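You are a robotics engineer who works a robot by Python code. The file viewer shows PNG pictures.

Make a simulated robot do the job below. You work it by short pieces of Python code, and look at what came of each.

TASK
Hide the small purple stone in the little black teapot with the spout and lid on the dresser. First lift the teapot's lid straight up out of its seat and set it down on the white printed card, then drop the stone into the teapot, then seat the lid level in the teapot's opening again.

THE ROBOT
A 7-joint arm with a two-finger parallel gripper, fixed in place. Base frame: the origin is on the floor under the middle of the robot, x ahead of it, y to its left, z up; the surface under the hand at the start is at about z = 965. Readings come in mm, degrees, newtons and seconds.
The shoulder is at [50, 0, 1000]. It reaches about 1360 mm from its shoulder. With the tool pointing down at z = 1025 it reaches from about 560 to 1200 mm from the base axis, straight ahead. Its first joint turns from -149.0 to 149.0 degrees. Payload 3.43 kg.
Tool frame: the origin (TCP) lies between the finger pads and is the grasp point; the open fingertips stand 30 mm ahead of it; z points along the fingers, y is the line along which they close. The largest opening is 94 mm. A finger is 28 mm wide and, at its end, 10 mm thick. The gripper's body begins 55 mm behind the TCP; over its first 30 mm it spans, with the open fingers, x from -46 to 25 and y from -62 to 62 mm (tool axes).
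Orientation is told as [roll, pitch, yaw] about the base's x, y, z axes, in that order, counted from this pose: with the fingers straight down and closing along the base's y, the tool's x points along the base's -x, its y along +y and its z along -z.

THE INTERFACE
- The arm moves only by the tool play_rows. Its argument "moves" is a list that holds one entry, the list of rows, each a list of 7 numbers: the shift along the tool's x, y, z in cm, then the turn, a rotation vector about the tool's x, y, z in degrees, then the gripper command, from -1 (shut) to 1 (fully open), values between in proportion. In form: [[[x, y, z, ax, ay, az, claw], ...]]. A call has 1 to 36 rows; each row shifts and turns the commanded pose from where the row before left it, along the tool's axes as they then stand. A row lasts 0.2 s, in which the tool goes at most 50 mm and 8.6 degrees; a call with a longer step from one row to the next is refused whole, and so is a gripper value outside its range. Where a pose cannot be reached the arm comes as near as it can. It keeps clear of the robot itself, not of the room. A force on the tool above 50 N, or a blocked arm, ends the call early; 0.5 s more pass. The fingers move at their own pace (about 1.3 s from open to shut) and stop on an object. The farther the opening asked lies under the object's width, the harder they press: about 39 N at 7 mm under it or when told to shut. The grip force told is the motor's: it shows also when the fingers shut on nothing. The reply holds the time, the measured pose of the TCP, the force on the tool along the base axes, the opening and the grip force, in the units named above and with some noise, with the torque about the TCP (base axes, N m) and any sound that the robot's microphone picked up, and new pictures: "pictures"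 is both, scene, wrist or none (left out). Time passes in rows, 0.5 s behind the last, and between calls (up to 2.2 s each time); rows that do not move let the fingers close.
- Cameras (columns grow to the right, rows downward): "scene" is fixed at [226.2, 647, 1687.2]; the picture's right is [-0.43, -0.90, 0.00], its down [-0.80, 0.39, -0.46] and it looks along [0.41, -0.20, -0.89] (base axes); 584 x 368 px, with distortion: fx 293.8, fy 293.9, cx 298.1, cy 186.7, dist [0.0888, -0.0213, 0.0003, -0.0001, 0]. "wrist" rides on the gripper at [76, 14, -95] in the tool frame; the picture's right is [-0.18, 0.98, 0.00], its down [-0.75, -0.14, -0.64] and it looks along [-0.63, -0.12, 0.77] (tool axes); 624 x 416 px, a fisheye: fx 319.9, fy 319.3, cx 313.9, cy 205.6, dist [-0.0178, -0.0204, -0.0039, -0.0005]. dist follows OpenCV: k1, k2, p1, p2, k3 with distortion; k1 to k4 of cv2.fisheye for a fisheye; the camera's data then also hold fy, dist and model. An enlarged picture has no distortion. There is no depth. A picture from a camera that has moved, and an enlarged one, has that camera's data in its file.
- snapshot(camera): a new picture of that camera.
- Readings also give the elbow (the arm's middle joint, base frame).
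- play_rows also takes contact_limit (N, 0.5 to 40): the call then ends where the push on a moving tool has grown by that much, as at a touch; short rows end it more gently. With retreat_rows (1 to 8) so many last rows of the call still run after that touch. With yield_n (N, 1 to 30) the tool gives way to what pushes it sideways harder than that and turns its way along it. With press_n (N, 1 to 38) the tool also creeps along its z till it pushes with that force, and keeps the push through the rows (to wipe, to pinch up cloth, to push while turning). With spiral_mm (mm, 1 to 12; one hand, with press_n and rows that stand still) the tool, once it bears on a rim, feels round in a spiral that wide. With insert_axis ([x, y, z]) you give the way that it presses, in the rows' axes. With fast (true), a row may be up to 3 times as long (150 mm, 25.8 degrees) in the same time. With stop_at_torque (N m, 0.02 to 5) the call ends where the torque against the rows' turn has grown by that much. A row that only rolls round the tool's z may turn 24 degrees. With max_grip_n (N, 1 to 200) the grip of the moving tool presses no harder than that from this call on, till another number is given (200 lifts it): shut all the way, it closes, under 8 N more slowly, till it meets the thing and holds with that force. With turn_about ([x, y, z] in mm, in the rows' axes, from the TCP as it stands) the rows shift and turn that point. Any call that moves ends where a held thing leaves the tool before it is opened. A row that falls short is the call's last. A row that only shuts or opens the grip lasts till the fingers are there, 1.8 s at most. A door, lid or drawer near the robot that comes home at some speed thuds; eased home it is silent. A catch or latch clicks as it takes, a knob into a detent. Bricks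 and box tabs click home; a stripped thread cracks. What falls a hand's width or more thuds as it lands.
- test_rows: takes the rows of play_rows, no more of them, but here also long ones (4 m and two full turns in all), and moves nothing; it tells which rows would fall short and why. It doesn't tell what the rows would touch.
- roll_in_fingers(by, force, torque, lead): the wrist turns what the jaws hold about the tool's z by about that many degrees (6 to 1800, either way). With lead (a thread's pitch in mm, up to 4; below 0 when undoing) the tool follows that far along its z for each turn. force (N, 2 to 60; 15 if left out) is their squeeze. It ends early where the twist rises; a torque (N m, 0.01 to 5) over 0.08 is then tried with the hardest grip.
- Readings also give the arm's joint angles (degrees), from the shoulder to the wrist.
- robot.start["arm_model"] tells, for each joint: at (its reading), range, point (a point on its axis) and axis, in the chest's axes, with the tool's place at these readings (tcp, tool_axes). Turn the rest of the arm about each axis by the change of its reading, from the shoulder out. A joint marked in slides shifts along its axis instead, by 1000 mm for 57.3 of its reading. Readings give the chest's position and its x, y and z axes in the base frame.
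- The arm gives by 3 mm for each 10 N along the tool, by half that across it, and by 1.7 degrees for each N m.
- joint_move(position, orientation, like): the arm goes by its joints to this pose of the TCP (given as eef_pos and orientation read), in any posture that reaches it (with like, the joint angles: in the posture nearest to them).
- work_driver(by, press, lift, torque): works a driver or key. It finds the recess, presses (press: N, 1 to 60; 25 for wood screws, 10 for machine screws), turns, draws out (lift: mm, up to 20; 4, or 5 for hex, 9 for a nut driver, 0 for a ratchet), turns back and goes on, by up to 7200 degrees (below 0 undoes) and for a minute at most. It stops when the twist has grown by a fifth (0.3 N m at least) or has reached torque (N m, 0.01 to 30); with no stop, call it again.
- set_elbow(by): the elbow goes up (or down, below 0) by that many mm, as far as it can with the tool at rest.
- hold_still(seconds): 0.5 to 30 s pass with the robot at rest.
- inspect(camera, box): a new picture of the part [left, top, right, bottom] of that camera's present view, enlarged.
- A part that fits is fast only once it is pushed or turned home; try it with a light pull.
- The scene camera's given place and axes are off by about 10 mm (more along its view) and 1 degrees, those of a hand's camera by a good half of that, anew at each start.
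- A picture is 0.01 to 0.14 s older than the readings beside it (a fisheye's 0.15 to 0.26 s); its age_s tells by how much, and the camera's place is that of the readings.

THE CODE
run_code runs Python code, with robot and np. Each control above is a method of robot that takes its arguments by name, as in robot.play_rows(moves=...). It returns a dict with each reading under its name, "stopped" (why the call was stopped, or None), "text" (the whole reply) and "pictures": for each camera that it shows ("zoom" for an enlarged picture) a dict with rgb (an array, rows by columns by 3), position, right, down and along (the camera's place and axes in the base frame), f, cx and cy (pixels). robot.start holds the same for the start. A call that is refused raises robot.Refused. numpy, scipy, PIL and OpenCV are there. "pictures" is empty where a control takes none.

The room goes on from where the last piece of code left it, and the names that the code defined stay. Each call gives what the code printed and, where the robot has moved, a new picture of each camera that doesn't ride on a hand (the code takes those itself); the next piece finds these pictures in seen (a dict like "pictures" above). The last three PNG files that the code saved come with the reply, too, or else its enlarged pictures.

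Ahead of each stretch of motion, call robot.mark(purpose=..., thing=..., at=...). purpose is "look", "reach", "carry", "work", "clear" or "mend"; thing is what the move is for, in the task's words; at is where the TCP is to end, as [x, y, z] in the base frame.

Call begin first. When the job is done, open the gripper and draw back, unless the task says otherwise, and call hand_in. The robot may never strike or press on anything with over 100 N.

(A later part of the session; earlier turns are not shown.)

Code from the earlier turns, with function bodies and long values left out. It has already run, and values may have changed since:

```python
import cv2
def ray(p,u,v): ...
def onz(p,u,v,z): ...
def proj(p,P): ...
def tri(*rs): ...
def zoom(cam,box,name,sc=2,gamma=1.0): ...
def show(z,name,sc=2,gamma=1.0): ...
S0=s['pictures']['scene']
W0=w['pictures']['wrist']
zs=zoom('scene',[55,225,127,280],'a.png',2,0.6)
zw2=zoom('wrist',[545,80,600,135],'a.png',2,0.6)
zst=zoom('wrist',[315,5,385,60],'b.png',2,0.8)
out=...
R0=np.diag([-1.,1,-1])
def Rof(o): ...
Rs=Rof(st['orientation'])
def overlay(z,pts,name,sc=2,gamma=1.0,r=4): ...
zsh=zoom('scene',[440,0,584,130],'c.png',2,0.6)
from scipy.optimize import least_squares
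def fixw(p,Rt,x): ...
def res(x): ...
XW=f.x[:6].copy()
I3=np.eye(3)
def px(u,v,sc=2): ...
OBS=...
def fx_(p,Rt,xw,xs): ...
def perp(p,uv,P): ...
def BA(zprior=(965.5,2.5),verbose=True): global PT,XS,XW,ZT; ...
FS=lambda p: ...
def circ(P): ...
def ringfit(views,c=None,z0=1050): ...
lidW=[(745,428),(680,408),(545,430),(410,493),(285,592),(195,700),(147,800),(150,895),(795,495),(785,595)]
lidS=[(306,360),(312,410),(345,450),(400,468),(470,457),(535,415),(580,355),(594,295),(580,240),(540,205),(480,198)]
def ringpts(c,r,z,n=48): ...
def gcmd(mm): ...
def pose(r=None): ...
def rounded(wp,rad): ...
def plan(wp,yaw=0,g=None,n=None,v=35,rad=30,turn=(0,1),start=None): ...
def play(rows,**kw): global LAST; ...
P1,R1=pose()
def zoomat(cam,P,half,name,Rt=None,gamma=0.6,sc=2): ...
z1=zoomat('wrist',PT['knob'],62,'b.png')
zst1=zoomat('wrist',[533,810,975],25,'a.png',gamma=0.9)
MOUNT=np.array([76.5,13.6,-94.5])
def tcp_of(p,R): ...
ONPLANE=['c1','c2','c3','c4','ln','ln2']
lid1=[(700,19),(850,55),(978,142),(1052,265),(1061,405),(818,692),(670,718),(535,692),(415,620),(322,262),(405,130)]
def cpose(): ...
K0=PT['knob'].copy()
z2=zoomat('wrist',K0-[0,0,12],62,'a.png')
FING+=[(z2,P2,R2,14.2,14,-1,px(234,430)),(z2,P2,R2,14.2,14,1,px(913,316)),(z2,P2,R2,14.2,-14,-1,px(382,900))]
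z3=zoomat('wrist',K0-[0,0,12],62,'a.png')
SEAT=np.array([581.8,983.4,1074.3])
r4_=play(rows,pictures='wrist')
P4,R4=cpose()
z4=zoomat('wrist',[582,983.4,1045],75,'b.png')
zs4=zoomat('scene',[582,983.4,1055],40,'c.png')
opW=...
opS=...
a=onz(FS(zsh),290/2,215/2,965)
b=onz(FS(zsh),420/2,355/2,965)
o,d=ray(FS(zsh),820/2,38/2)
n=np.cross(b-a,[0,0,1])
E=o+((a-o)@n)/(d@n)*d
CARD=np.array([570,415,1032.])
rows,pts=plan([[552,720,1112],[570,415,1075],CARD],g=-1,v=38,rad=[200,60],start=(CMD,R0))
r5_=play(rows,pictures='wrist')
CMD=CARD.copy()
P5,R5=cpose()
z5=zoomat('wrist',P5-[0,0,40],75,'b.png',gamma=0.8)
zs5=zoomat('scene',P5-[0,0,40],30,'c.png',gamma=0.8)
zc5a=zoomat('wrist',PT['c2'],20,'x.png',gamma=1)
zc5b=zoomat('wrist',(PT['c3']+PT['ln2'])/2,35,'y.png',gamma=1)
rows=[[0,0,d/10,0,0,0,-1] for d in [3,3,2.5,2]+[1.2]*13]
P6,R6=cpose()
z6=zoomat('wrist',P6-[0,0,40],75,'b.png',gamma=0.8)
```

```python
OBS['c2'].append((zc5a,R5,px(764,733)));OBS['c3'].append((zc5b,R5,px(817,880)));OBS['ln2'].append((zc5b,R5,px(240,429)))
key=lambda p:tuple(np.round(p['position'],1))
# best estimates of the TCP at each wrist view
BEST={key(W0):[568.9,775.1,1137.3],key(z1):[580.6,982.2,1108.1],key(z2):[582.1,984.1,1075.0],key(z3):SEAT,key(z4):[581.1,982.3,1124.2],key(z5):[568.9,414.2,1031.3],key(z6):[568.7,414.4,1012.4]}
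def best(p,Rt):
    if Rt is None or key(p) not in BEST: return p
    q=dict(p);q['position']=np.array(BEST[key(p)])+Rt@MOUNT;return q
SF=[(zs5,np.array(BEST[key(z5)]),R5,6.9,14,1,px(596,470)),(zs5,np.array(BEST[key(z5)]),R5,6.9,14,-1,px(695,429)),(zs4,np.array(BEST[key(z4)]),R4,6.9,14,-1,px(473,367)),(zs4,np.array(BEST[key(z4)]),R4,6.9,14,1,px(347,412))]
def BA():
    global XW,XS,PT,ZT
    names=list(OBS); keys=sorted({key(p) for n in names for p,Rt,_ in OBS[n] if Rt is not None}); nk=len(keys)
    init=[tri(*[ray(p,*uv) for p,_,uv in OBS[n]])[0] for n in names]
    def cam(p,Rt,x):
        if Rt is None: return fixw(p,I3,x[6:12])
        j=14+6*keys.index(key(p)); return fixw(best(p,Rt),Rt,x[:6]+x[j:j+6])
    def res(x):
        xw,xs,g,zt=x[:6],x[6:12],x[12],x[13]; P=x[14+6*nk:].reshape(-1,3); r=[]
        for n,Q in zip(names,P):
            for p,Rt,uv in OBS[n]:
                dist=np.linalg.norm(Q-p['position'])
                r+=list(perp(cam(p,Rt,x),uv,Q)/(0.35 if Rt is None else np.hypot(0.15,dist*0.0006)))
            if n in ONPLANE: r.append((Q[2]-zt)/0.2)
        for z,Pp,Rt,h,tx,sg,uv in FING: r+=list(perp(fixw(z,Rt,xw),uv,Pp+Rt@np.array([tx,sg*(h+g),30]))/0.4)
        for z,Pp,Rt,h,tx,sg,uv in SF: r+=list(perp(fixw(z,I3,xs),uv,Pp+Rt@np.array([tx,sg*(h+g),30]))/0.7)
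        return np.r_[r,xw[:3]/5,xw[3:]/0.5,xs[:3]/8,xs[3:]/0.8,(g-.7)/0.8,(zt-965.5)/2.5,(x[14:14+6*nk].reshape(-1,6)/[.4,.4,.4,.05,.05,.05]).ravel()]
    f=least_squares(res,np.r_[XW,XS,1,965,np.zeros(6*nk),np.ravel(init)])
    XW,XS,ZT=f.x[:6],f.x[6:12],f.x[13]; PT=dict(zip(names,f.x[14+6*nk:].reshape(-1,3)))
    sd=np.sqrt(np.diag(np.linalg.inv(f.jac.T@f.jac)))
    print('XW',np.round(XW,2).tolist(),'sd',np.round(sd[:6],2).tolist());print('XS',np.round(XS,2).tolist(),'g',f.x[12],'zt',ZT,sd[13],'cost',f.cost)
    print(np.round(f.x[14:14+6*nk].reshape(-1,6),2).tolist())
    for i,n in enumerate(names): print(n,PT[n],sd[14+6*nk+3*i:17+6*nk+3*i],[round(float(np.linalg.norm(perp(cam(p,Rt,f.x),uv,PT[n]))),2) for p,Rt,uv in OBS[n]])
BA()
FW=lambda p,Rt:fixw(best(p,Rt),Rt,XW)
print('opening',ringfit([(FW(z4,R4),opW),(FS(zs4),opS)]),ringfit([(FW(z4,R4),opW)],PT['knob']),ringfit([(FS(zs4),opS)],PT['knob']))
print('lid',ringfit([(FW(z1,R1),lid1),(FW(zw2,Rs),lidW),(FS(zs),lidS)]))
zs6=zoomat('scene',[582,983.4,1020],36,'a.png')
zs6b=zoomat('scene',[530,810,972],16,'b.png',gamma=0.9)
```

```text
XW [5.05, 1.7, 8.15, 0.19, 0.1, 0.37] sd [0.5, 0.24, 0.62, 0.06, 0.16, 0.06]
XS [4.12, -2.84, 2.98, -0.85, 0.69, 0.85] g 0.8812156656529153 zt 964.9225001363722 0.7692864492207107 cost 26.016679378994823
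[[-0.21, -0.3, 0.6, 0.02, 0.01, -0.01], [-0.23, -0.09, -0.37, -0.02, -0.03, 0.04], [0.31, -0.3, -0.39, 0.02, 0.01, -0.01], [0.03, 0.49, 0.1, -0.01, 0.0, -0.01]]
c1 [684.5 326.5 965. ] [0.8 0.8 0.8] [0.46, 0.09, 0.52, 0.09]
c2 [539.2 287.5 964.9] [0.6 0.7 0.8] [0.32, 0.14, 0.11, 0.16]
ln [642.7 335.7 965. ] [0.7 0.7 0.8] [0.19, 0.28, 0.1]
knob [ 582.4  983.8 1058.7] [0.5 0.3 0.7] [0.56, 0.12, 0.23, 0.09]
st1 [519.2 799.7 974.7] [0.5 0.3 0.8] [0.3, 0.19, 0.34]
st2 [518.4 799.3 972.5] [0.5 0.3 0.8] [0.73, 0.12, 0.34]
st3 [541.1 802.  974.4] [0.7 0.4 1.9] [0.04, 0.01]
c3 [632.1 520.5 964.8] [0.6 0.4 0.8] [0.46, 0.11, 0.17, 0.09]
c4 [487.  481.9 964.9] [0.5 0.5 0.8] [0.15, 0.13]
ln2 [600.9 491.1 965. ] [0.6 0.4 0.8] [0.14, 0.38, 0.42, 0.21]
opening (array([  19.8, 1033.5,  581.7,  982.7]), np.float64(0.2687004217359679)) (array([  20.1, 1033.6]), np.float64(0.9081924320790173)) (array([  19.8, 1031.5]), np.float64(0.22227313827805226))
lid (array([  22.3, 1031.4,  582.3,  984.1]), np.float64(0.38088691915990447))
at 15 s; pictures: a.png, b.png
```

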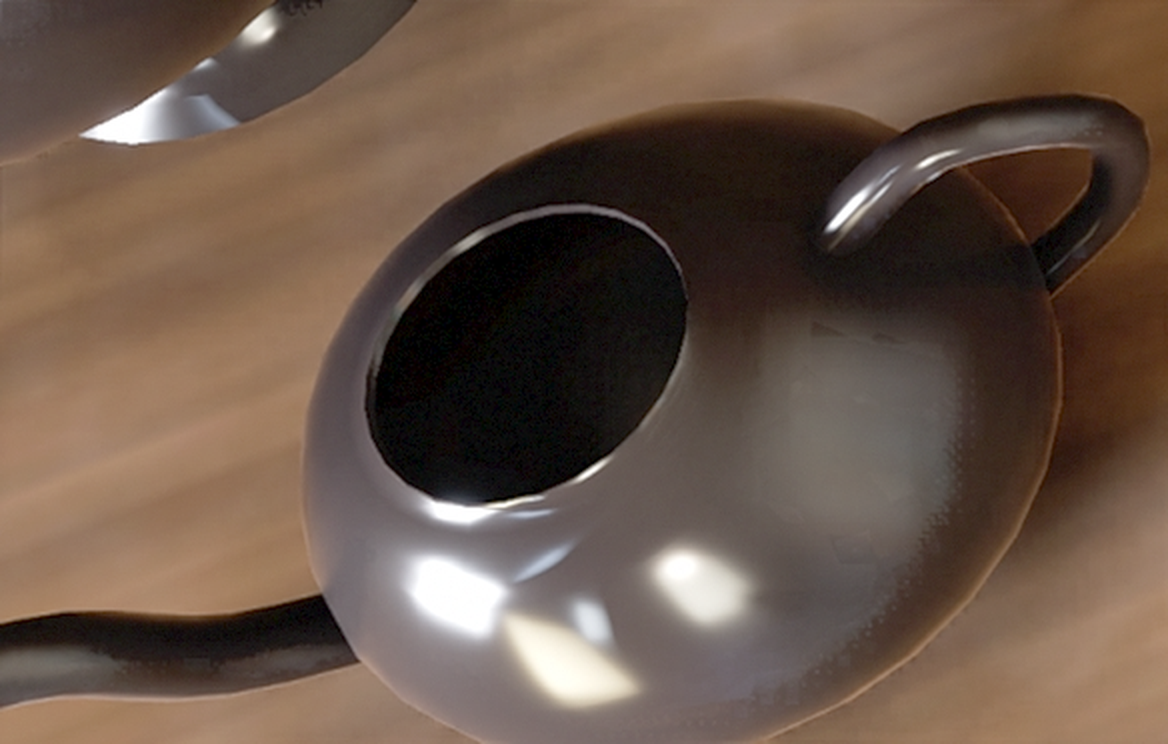

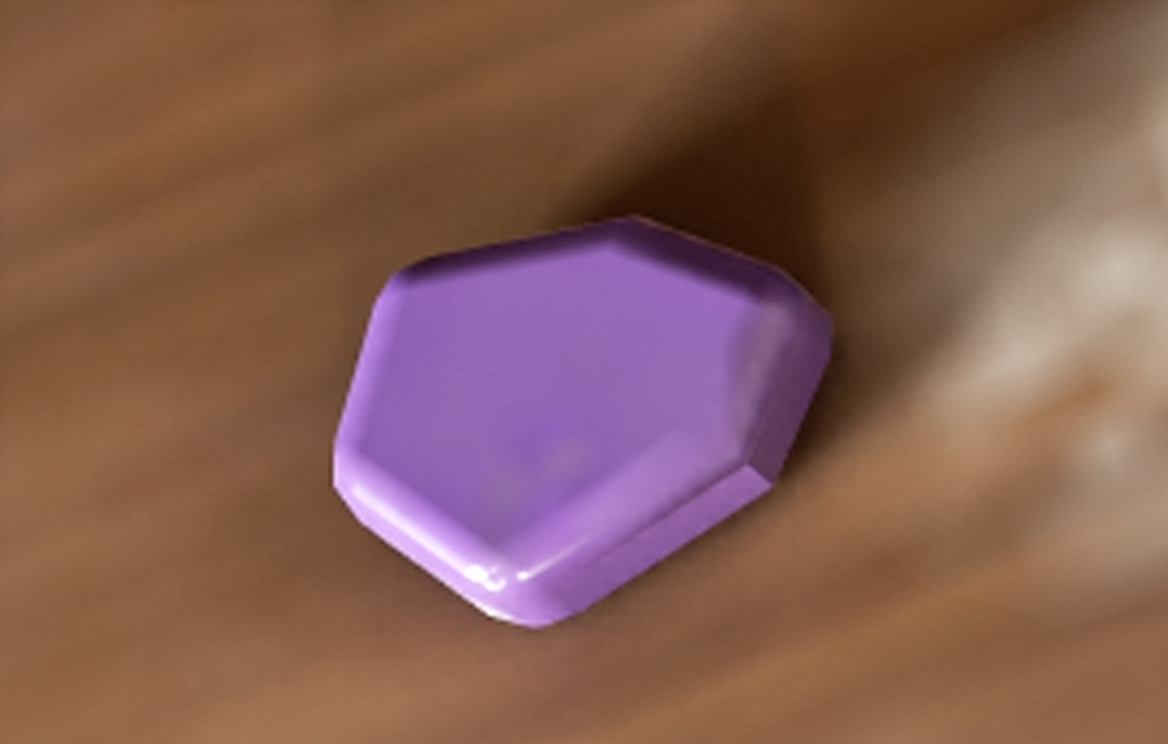

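```python
for a,b,c in [((606,555),(598,530),(565,460)),((712,514),(672,508),(497,490))]:
    print(tri(ray(FW(zst,Rs),*px(*a)),ray(FW(zst1,R1),*px(*b)),ray(FS(zs6b),*px(*c))))
O=np.array([onz(FW(zst,Rs),*px(u,v),973.5) for u,v in out]);print(O)
(cx,cy),rr=cv2.minEnclosingCircle(O[:,:2].astype(np.float32));print('circle',cx,cy,rr)
for i in range(len(O)):
    d=O[(i+1)%len(O)]-O[i]
    if np.linalg.norm(d)>6: print(i,round(np.linalg.norm(d),1),'normal',round(np.degrees(np.arctan2(d[0],-d[1])),1),(O[i]+d/2)[:2])
for yaw in range(-90,91,5):
    u=np.array([-np.sin(np.radians(yaw)),np.cos(np.radians(yaw))]);pr=(O[:,:2]-[cx,cy])@u
    print(yaw,round(pr.max()-pr.min(),1),round((pr.max()+pr.min())/2,1),end=' | ')
```

```text
(array([523.5, 811.3, 977. ]), [0.2316777226228637, 0.40768469435704446, 0.4127795265578088])
(array([523.1, 816.3, 977.1]), [0.5007766201357875, 0.3395644179214491, 0.614994087360521])
[[518.2 799.7 973.5]
 [514.9 815.1 973.5]
 [515.2 818.4 973.5]
 [518.  821.7 973.5]
 [526.7 827.3 973.5]
 [530.2 828.3 973.5]
 [533.5 827.4 973.5]
 [542.  822.6 973.5]
 [544.1 820.  973.5]
 [544.4 817.1 973.5]
 [541.3 802.4 973.5]
 [533.  793.6 973.5]
 [529.8 792.3 973.5]
 [526.2 793.1 973.5]]
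circle 530.0003662109375 810.2686767578125 18.01823616027832
0 15.7 normal -167.7 [516.5 807.4]
3 10.3 normal 122.5 [522.3 824.5]
6 9.8 normal 60.2 [537.8 825. ]
9 15.0 normal -12.0 [542.8 809.8]
10 12.1 normal -43.3 [537.1 798. ]
13 10.3 normal -129.7 [522.2 796.4]
-90 29.5 -0.4 | -85 29.6 0.1 | -80 29.7 0.8 | -75 30.3 1.0 | -70 31.3 1.0 | -65 32.0 0.9 | -60 32.6 0.8 | -55 32.9 0.7 | -50 32.9 0.6 | -45 33.0 0.7 | -40 32.8 0.7 | -35 33.2 0.3 | -30 33.4 -0.1 | -25 34.2 -0.1 | -20 34.7 -0.1 | -15 35.0 -0.0 | -10 35.5 0.0 | -5 35.9 0.0 | 0 36.0 0.0 | 5 35.9 0.0 | 10 35.4 0.0 | 15 34.7 0.0 | 20 34.0 0.1 | 25 33.2 0.2 | 30 32.3 0.2 | 35 31.6 0.5 | 40 31.2 0.9 | 45 30.5 1.4 | 50 30.2 1.5 | 55 30.5 1.5 | 60 30.5 1.6 | 65 30.4 1.6 | 70 29.9 1.7 | 75 29.3 1.7 | 80 28.9 1.5 | 85 29.2 0.9 | 90 29.5 0.4 |
at 15 s; pictures: none, as the robot has not moved
```

```python
LIDP=np.array([568.7,414.4,1012.4])
robot.mark(purpose='clear',thing="teapot's lid",at=LIDP.tolist())
r7_=play([[0,0,0,0,0,0,gcmd(28)]])
P7,R7=cpose();print(P7)
z7=zoomat('wrist',P7-[0,0,40],75,'a.png',gamma=0.8)
yaw=-39.0
u=np.array([-np.sin(np.radians(yaw)),np.cos(np.radians(yaw)),0])
ST=np.array([530.0,810.3,998.0])+0.7*u
rows,pts=plan([LIDP+[0,0,62],[ST[0],ST[1],1060],ST],yaw=yaw,g=gcmd(52),v=34,rad=[40,40],turn=(0.15,0.8),start=(LIDP,R0))
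print(pts); print(robot.test_rows(moves=[rows])['text'])
```

```text
t: 15.6
eef_pos: [568.2, 414.8, 1012.3]
orientation: [0.0, 0.0, 0.0]
contact_force: [0.3, -0.2, 0.0]
mean force: [-0.23, 0.1, 0.09]
moment: [-0.03, 0.03, 0.01]
finger_gap: 28.1
grip_force: 0.0
joint angles: [-38.6, 107.7, 5.7, 5.7, 0.0, -107.7, 38.6]
elbow: [494.6, 358.1, 1181.1]
joints allow a turn about the tool's z of: [130.0, -210.0]
chest position: [-0.0, 0.0, 1000.7]
chest axes: [[1.0, 0.0, 0.0], [0.0, 1.0, 0.0], [0.0, 0.0, 1.0]]
[ 568.4  415.1 1012.6]
[[ 568.7  414.4 1017.2]
 [ 568.7  414.4 1031.7]
 [ 568.3  418.3 1055.3]
 [ 565.7  445.2 1072.7]
 [ 562.5  478.8 1072.1]
 [ 559.2  512.4 1070.8]
 [ 556.   546.  1069.6]
 [ 552.8  579.6 1068.4]
 [ 549.5  613.2 1067.2]
 [ 546.3  646.9 1066. ]
 [ 543.   680.5 1064.7]
 [ 539.8  714.1 1063.5]
 [ 536.5  747.7 1062.3]
 [ 533.3  781.2 1060.3]
 [ 530.8  807.  1040.9]
 [ 530.4  810.8 1017.3]
 [ 530.4  810.8 1002.8]
 [ 530.4  810.8  998. ]]
every row is in reach
at 16 s; pictures: scene, a.png
```

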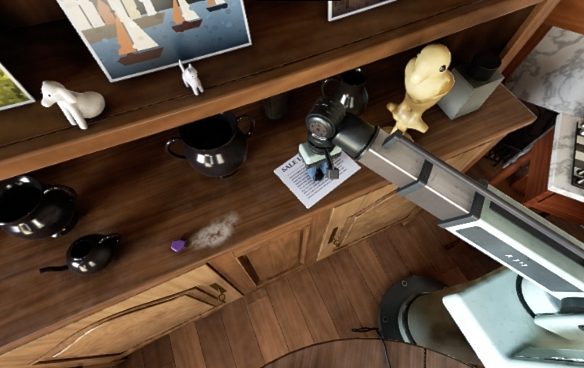

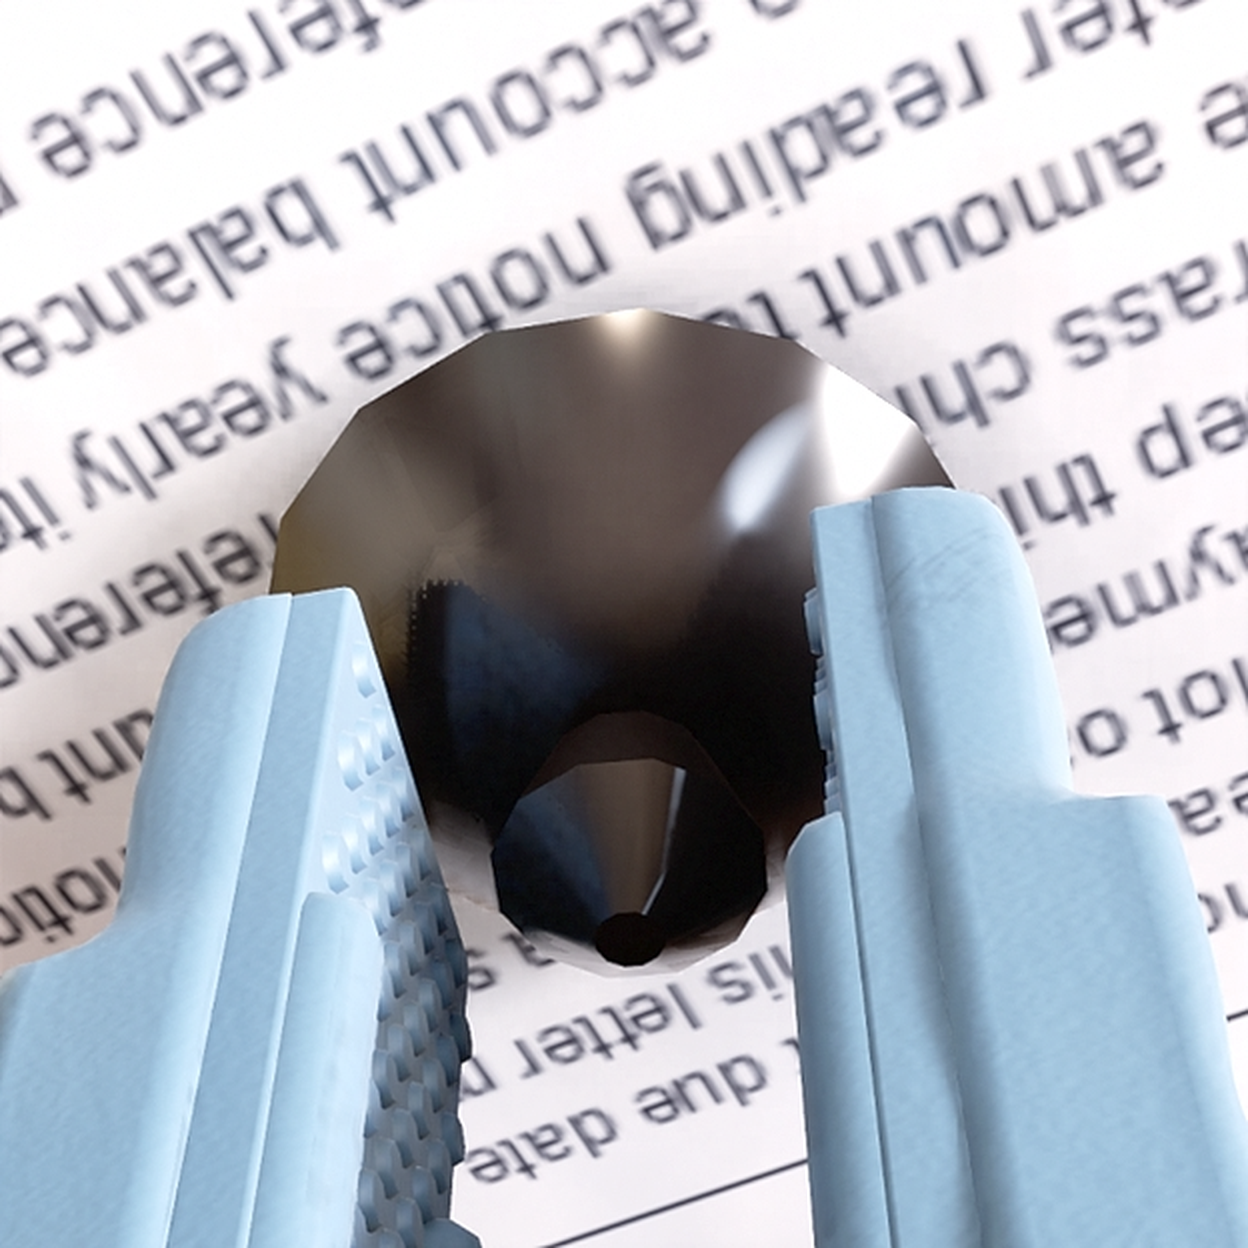

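```python
ST1=ST+[0,0,1]
rows,pts=plan([LIDP+[0,0,55],[535,620,1062],[ST[0],ST[1],1055],ST1],yaw=yaw,g=gcmd(52),v=32,rad=[35,90,32],turn=(0.2,0.85),start=(LIDP,R0))
robot.mark(purpose='reach',thing="small purple stone",at=ST.tolist())
r8_=play(rows,pictures='wrist')
P8,R8=cpose();print(P8,ST1)
z8=zoomat('wrist',[530,810,972],80,'a.png',gamma=0.8)
overlay(fixw(z8,R8,XW),O,'a.png',2,0.8,2)
zs8=zoomat('scene',[530,810,980],30,'b.png',gamma=0.8)
```

```text
t: 19.9
eef_pos: [531.0, 812.1, 1000.0]
orientation: [-0.2, 0.0, -38.9]
contact_force: [-0.5, -0.6, -0.5]
moment: [-0.03, 0.0, 0.03]
finger_gap: 52.0
grip_force: 0.0
joint angles: [-59.4, 101.9, 13.3, 13.3, 0.0, -102.0, 98.3]
elbow: [480.5, 730.3, 1178.9]
joints allow a turn about the tool's z of: [70.0, -270.0]
chest position: [-0.0, 0.0, 1000.7]
chest axes: [[1.0, 0.0, 0.0], [0.0, 1.0, 0.0], [0.0, 0.0, 1.0]]
[531.3 812.1 998.7] [530.4 810.8 999. ]
at 20 s; pictures: scene, a.png, b.png
```

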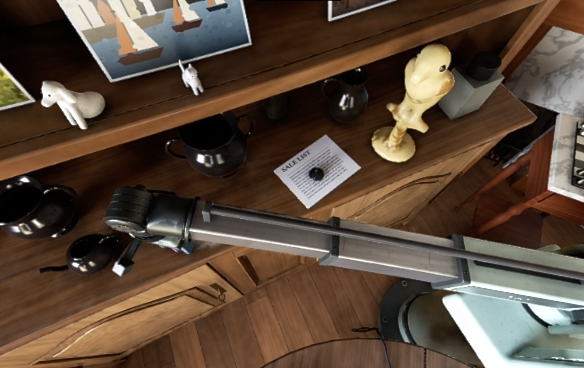

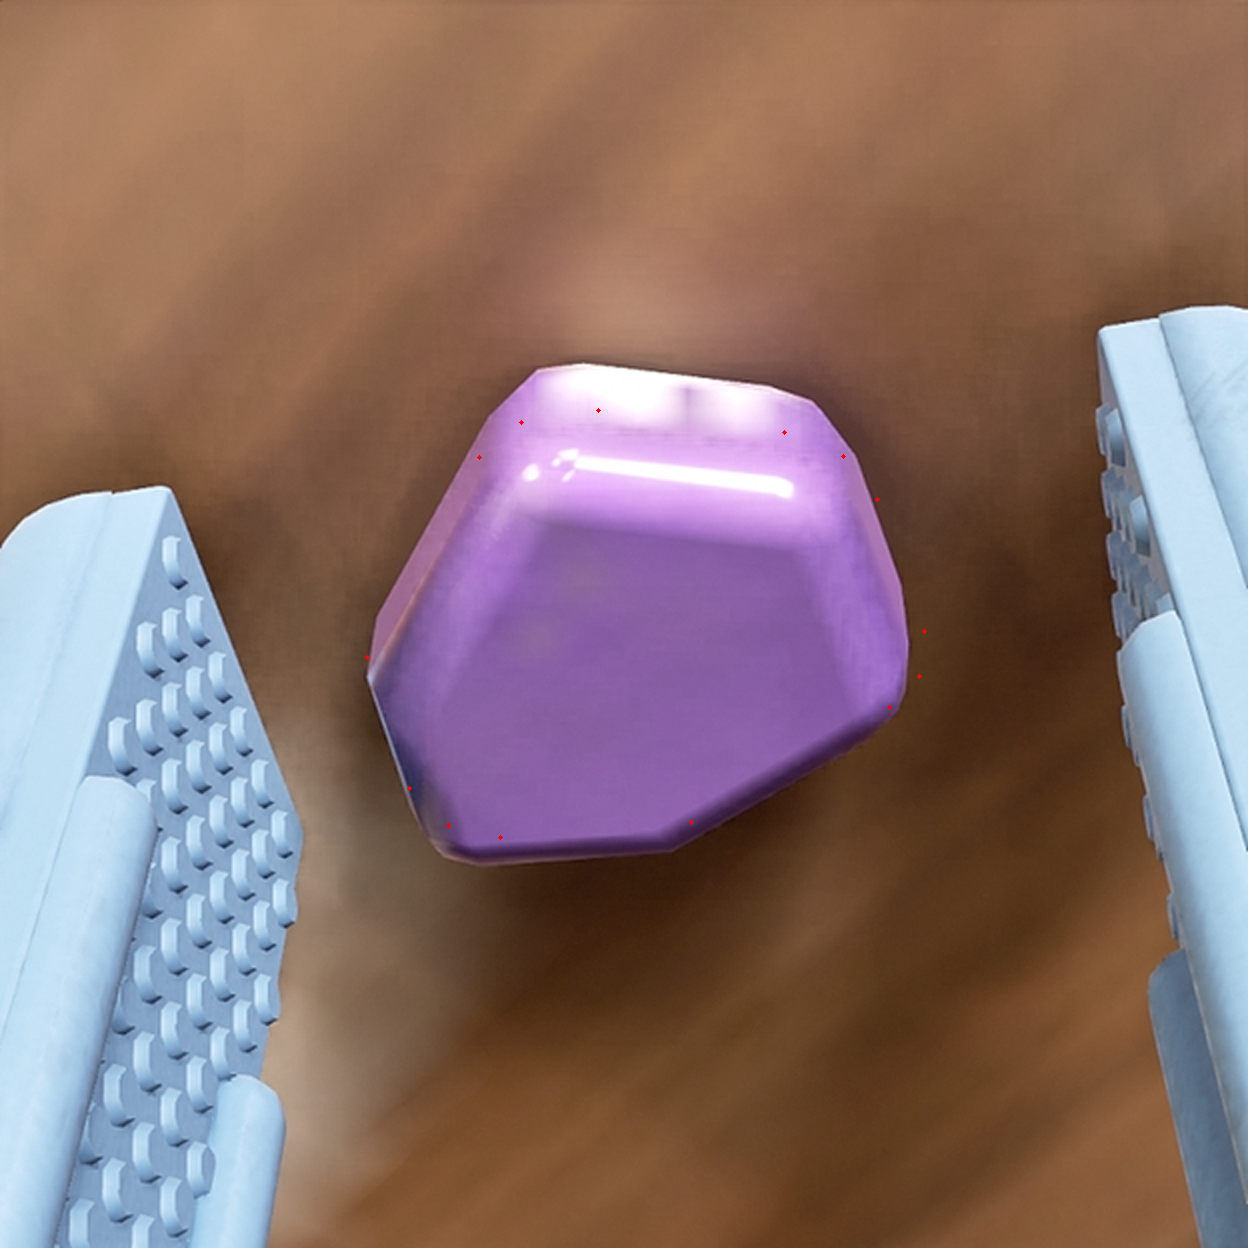

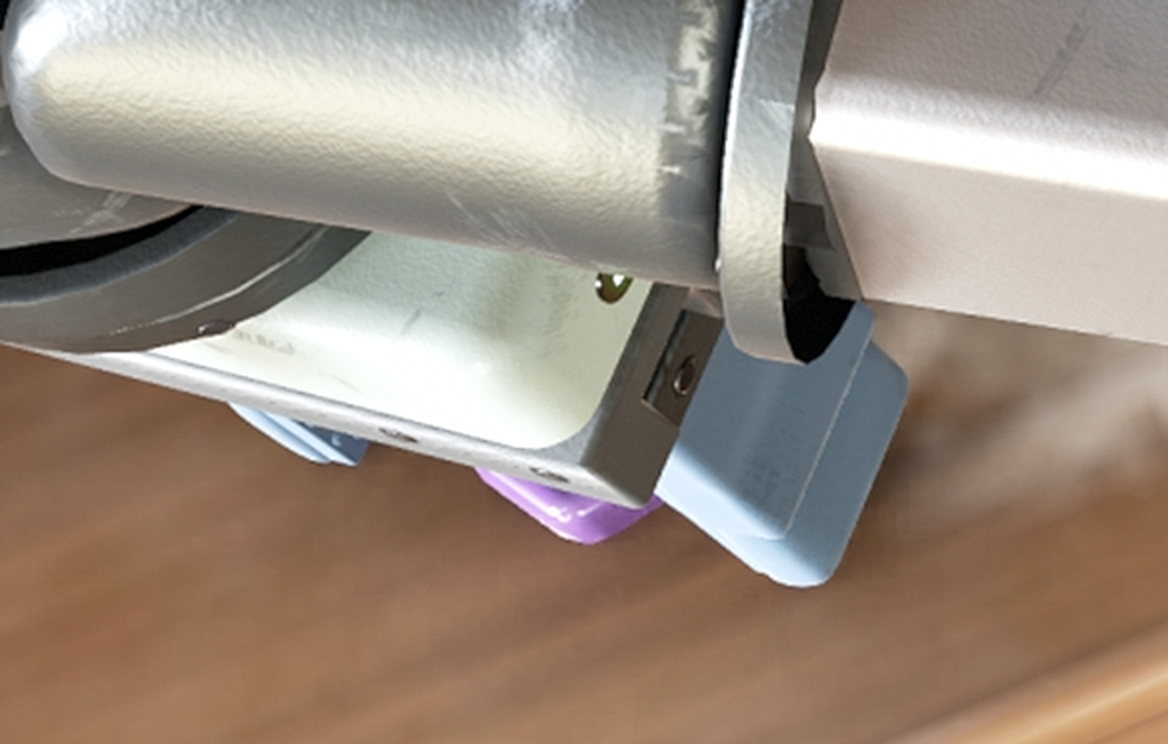

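```python
r9_=play([[0,-0.14,0.18,0,0,0,-1],[0,0,0,0,0,0,-1],[0,0,0,0,0,0,-1]],max_grip_n=15)
P9,R9=cpose();print(P9)
z9=zoomat('wrist',[530,810,972],80,'a.png',gamma=0.8)
Ot=(O-[530,810.27,973.5])@Rof([0,0,-39])   # outline in tool axes about its circle's centre
overlay(fixw(z9,R9,XW),[P9+R9@(o+[0,-0.7,zz]) for o in Ot for zz in (23,29)],'a.png',2,0.8,2)
```

```text
t: 20.9
eef_pos: [530.4, 810.4, 996.7]
orientation: [-0.2, 0.0, -38.9]
contact_force: [0.3, 0.4, -0.2]
mean force: [-0.27, -0.12, 0.38]
moment: [0.0, 0.03, 0.0]
finger_gap: 36.3
grip_force: 0.0
joint angles: [-59.4, 101.8, 13.3, 13.3, -0.1, -101.9, 98.3]
elbow: [480.2, 726.0, 1178.1]
joints allow a turn about the tool's z of: [70.0, -270.0]
chest position: [-0.0, 0.0, 1000.7]
chest axes: [[1.0, 0.0, 0.0], [0.0, 1.0, 0.0], [0.0, 0.0, 1.0]]
[529.8 810.8 996.6]
at 21 s; pictures: scene, a.png
```

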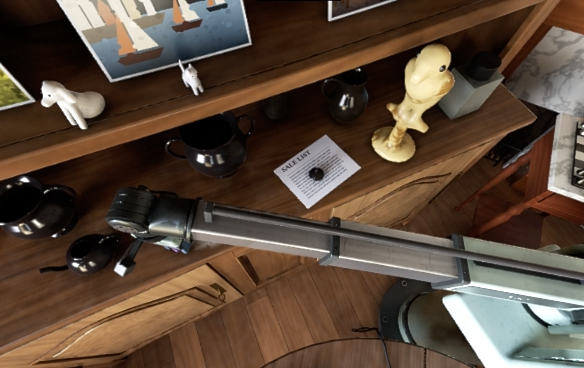

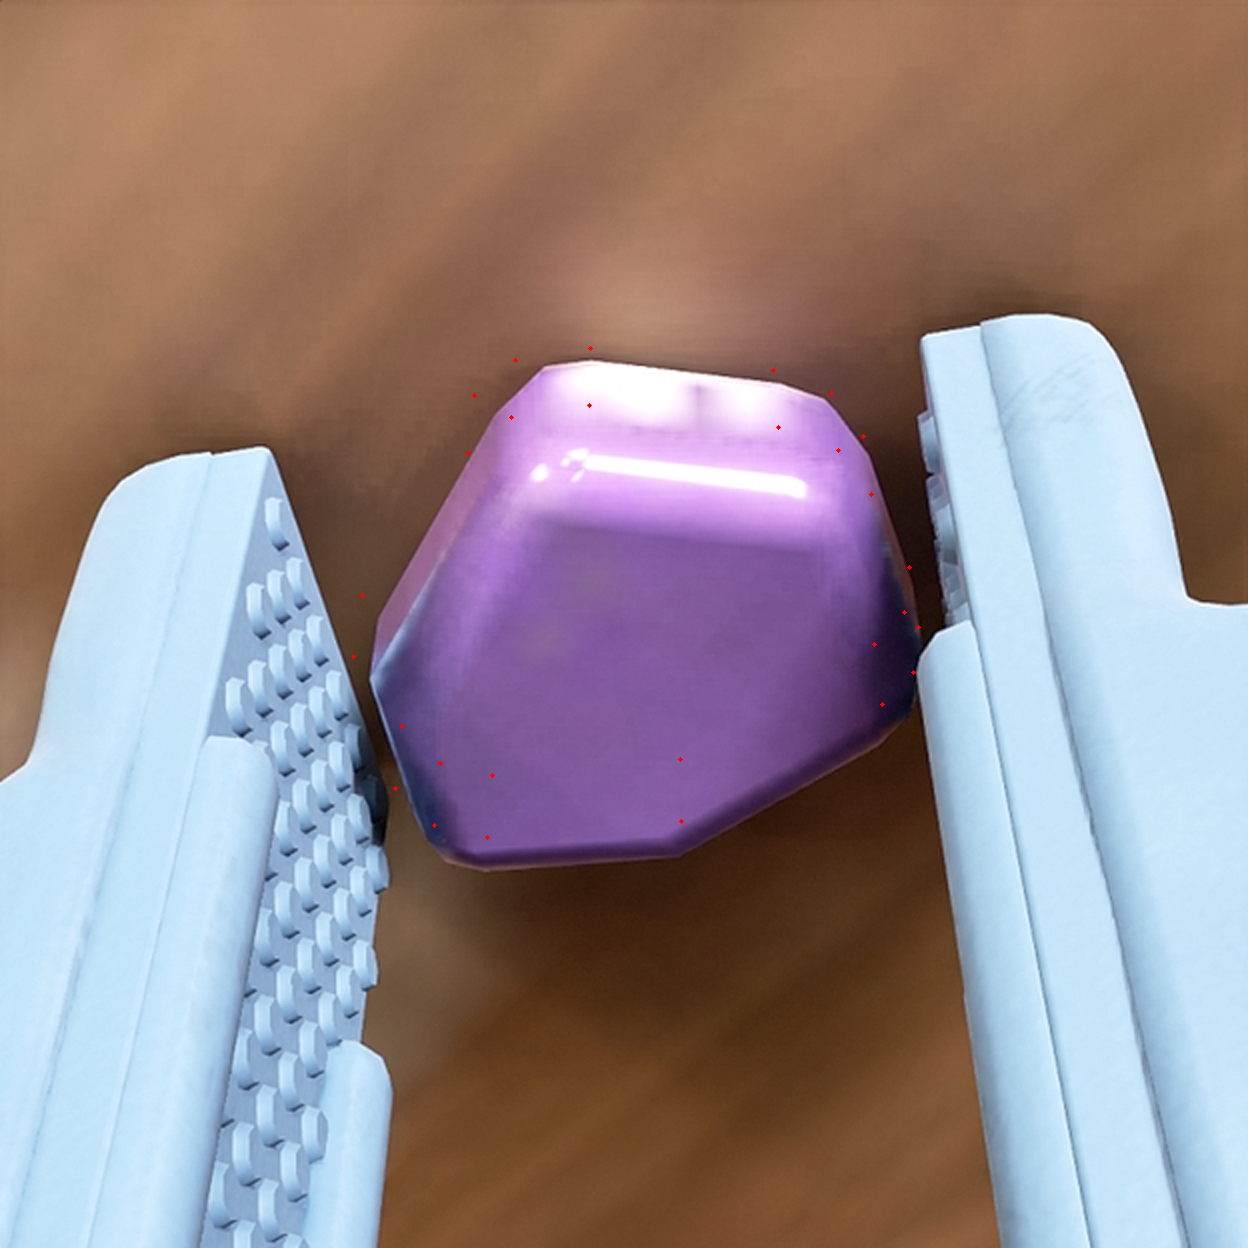

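```python
r9_=play([[0,0,0,0,0,0,-1]]*2)
P9,R9=cpose();print(P9)
z9=zoomat('wrist',[530,810,972],80,'a.png',gamma=0.8)
overlay(fixw(z9,R9,XW),[P9+R9@(o+[0,-0.7,zz]) for o in Ot for zz in (23,29)],'a.png',2,0.8,2)
# handle and spout of the teapot
hd=None
print('handle root',tri(ray(FS(zs6),*px(830,238)),ray(FW(z4,R4),*px(238,703))))
print('spout tip',tri(ray(FS(zs4),*px(125,712)),ray(FW(r4_['pictures']['wrist'],R4),*px(875,177))))
hr=tri(ray(FS(zs6),*px(830,238)),ray(FW(z4,R4),*px(238,703)))[0]
sp=tri(ray(FS(zs4),*px(125,712)),ray(FW(r4_['pictures']['wrist'],R4),*px(875,177)))[0]
n=np.cross(sp-hr,[0,0,1])
for a in [(535,282),(510,298),(485,310),(462,309),(448,293),(455,272)]:
    o,d=ray(FW(r4_['pictures']['wrist'],R4),*px(*a));print(o+((hr-o)@n)/(d@n)*d)
```

```text
t: 21.6
eef_pos: [530.7, 810.3, 997.2]
orientation: [-0.2, 0.0, -38.9]
contact_force: [-0.6, 0.1, 0.1]
mean force: [0.43, -0.16, 0.19]
moment: [0.0, -0.01, -0.01]
finger_gap: 31.6
grip_force: 12.4
joint angles: [-59.4, 101.9, 13.3, 13.3, 0.0, -101.9, 98.2]
elbow: [480.2, 726.0, 1178.1]
joints allow a turn about the tool's z of: [70.0, -270.0]
chest position: [-0.0, 0.0, 1000.7]
chest axes: [[1.0, 0.0, 0.0], [0.0, 1.0, 0.0], [0.0, 0.0, 1.0]]
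[530.  810.7 997. ]
handle root (array([ 588.1,  949. , 1022.7]), [0.6602451451391004, 0.6602451451392899])
spout tip (array([ 568. , 1058.4, 1035. ]), [0.0546937955191603, 0.05469379551909007])
[ 588.   949.6 1031.4]
[ 589.5  941.6 1036.2]
[ 591.1  932.9 1037.9]
[ 593.1  922.4 1030.3]
[ 595.   911.6 1011.6]
[595.4 909.8 993.6]
at 22 s; pictures: scene, a.png
```

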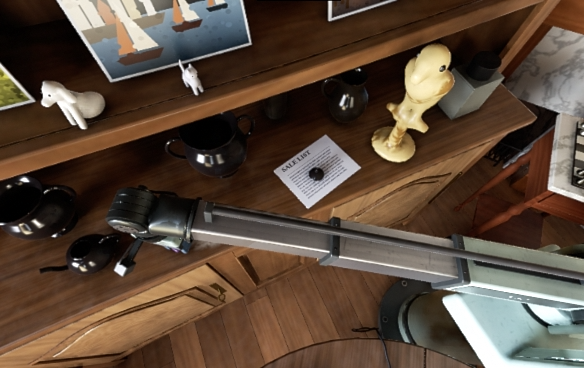

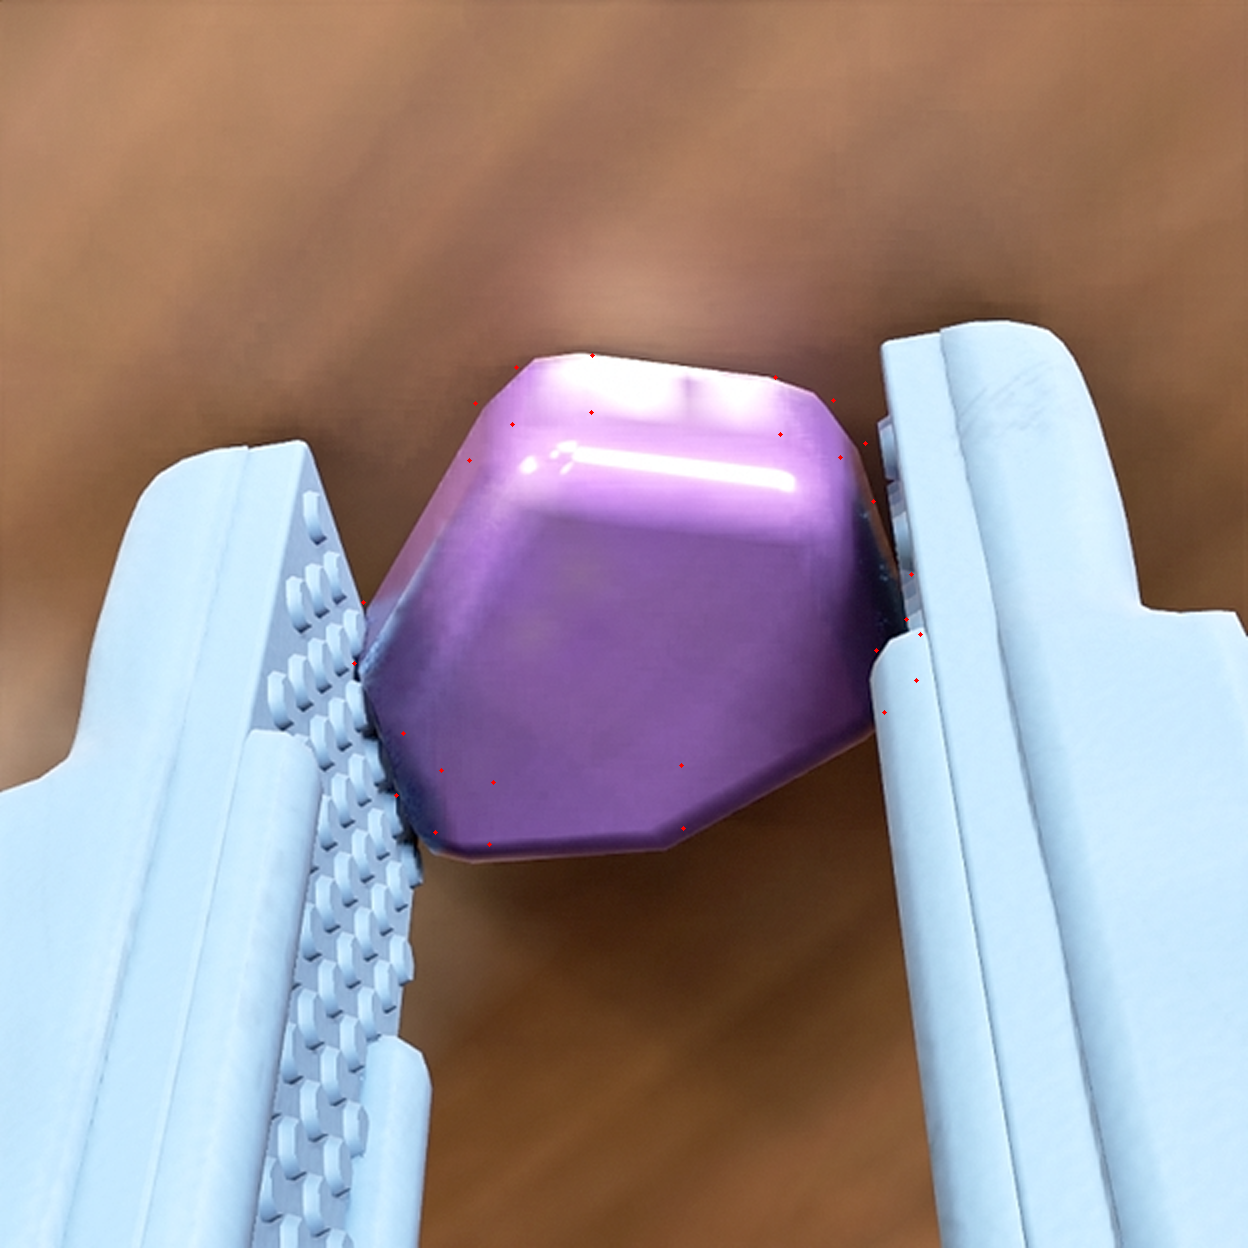

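```python
Pst=np.array([530.3,810.5,997.0])
OPN=np.array([582.0,983.4,1032.0])
HOV=np.array([582.0,984.1,1076.0])
rows,pts=plan([Pst+[0,0,92],[582,984.1,1096],HOV],yaw=0,g=-1,v=28,rad=[70,30],turn=(0.1,0.85),start=(Pst,Rof([-0.17,0,-38.9])))
print(pts);print(robot.test_rows(moves=[rows])['text'])
robot.mark(purpose='carry',thing="small purple stone",at=[582,984,1065])
r10_=play(rows,pictures='wrist')
P10,R10=cpose();print(P10)
z10=zoomat('wrist',OPN+[0,0,8],70,'a.png',gamma=0.6)
overlay(fixw(z10,R10,XW),[P10+R10@(o+[0,-0.7,zz]) for o in Ot for zz in (23,29)]+ringpts(OPN,20,1032),'a.png',2,0.6,2)
zs10=zoomat('scene',OPN+[0,0,8],30,'b.png',gamma=0.6)
```

```text
[[ 530.3  810.5 1000.9]
 [ 530.3  810.5 1012.4]
 [ 530.5  811.2 1031.7]
 [ 532.5  817.8 1057.6]
 [ 537.3  834.1 1078.2]
 [ 544.3  857.6 1089. ]
 [ 552.   883.3 1091.9]
 [ 559.7  909.2 1093. ]
 [ 567.4  935.  1094. ]
 [ 575.1  960.9 1094.8]
 [ 580.3  978.4 1089.6]
 [ 581.9  983.8 1079.8]
 [ 582.   984.1 1076. ]]
every row is in reach
t: 24.6
eef_pos: [581.6, 983.9, 1076.6]
orientation: [0.1, -0.2, 0.1]
contact_force: [-0.7, -0.6, -0.3]
moment: [0.0, 0.02, -0.02]
finger_gap: 31.6
grip_force: 12.8
joint angles: [-61.6, 103.9, 18.7, 18.7, -0.1, -103.8, 61.6]
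elbow: [536.6, 897.1, 1253.6]
joints allow a turn about the tool's z of: [110.0, -230.0]
chest position: [-0.0, 0.0, 1000.7]
chest axes: [[1.0, 0.0, 0.0], [0.0, 1.0, 0.0], [0.0, 0.0, 1.0]]
[ 582.4  983.8 1076.6]
at 25 s; pictures: scene, a.png, b.png
```

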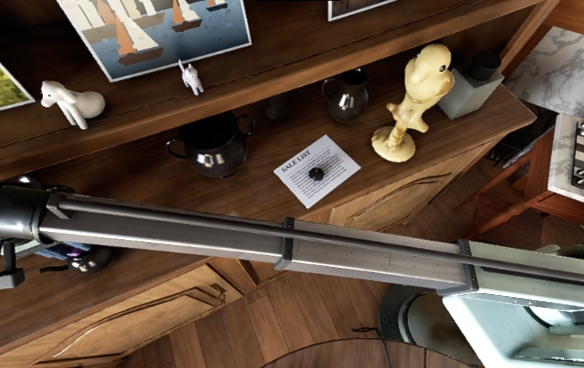

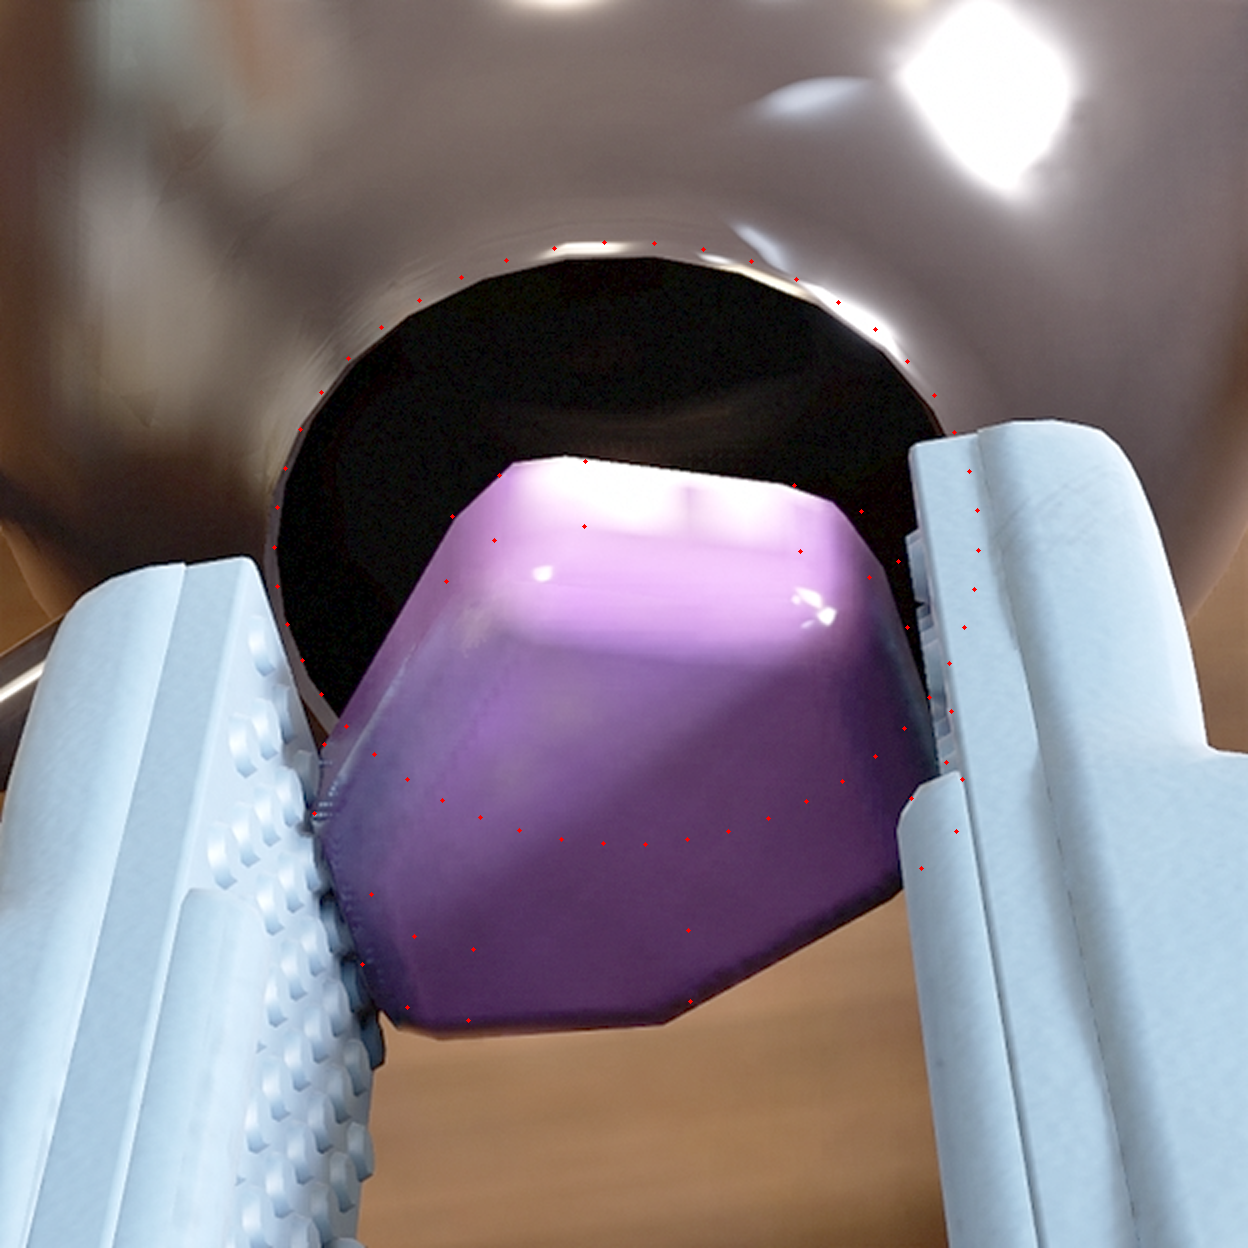

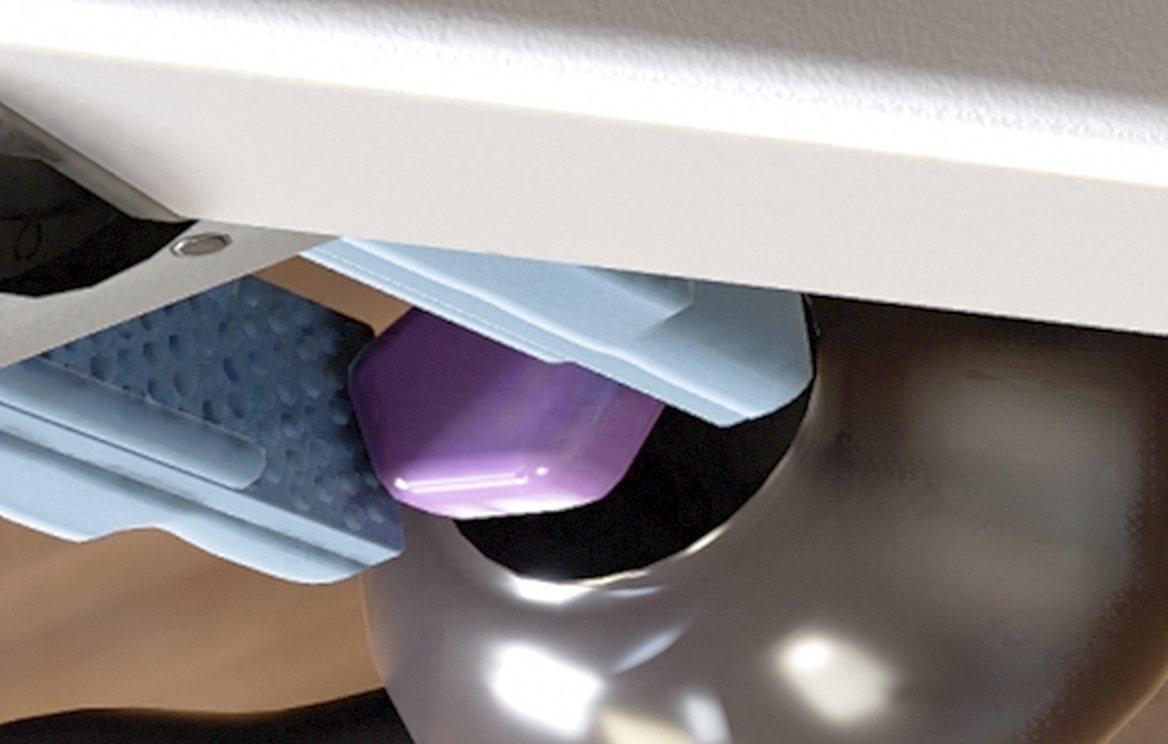

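```python
rows=[[-0.02,-0.01,0.4,0,0,0,-1],[-0.01,-0.01,0.35,0,0,0,-1],[0,0,0.2,0,0,0,-1],[0,0,0.12,0,0,0,-1],[0,0,0.08,0,0,0,-1]]
r11_=play(rows,contact_limit=2)
P11,R11=cpose();print(P11)
z11=zoomat('wrist',OPN+[0,0,3],70,'a.png',gamma=0.6)
zs11=zoomat('scene',OPN+[0,0,3],30,'b.png',gamma=0.6)
```

```text
t: 26.0
eef_pos: [582.3, 983.9, 1066.5]
orientation: [0.1, -0.2, 0.0]
contact_force: [-0.1, 1.0, -0.7]
moment: [0.01, 0.01, -0.05]
finger_gap: 31.6
grip_force: 13.0
joint angles: [-61.6, 103.4, 18.6, 18.6, -0.1, -103.3, 61.5]
elbow: [534.5, 898.3, 1244.3]
joints allow a turn about the tool's z of: [110.0, -230.0]
chest position: [-0.0, 0.0, 1000.7]
chest axes: [[1.0, 0.0, 0.0], [0.0, 1.0, 0.0], [0.0, 0.0, 1.0]]
[ 583.7  982.9 1066. ]
at 26 s; pictures: scene, a.png, b.png
```

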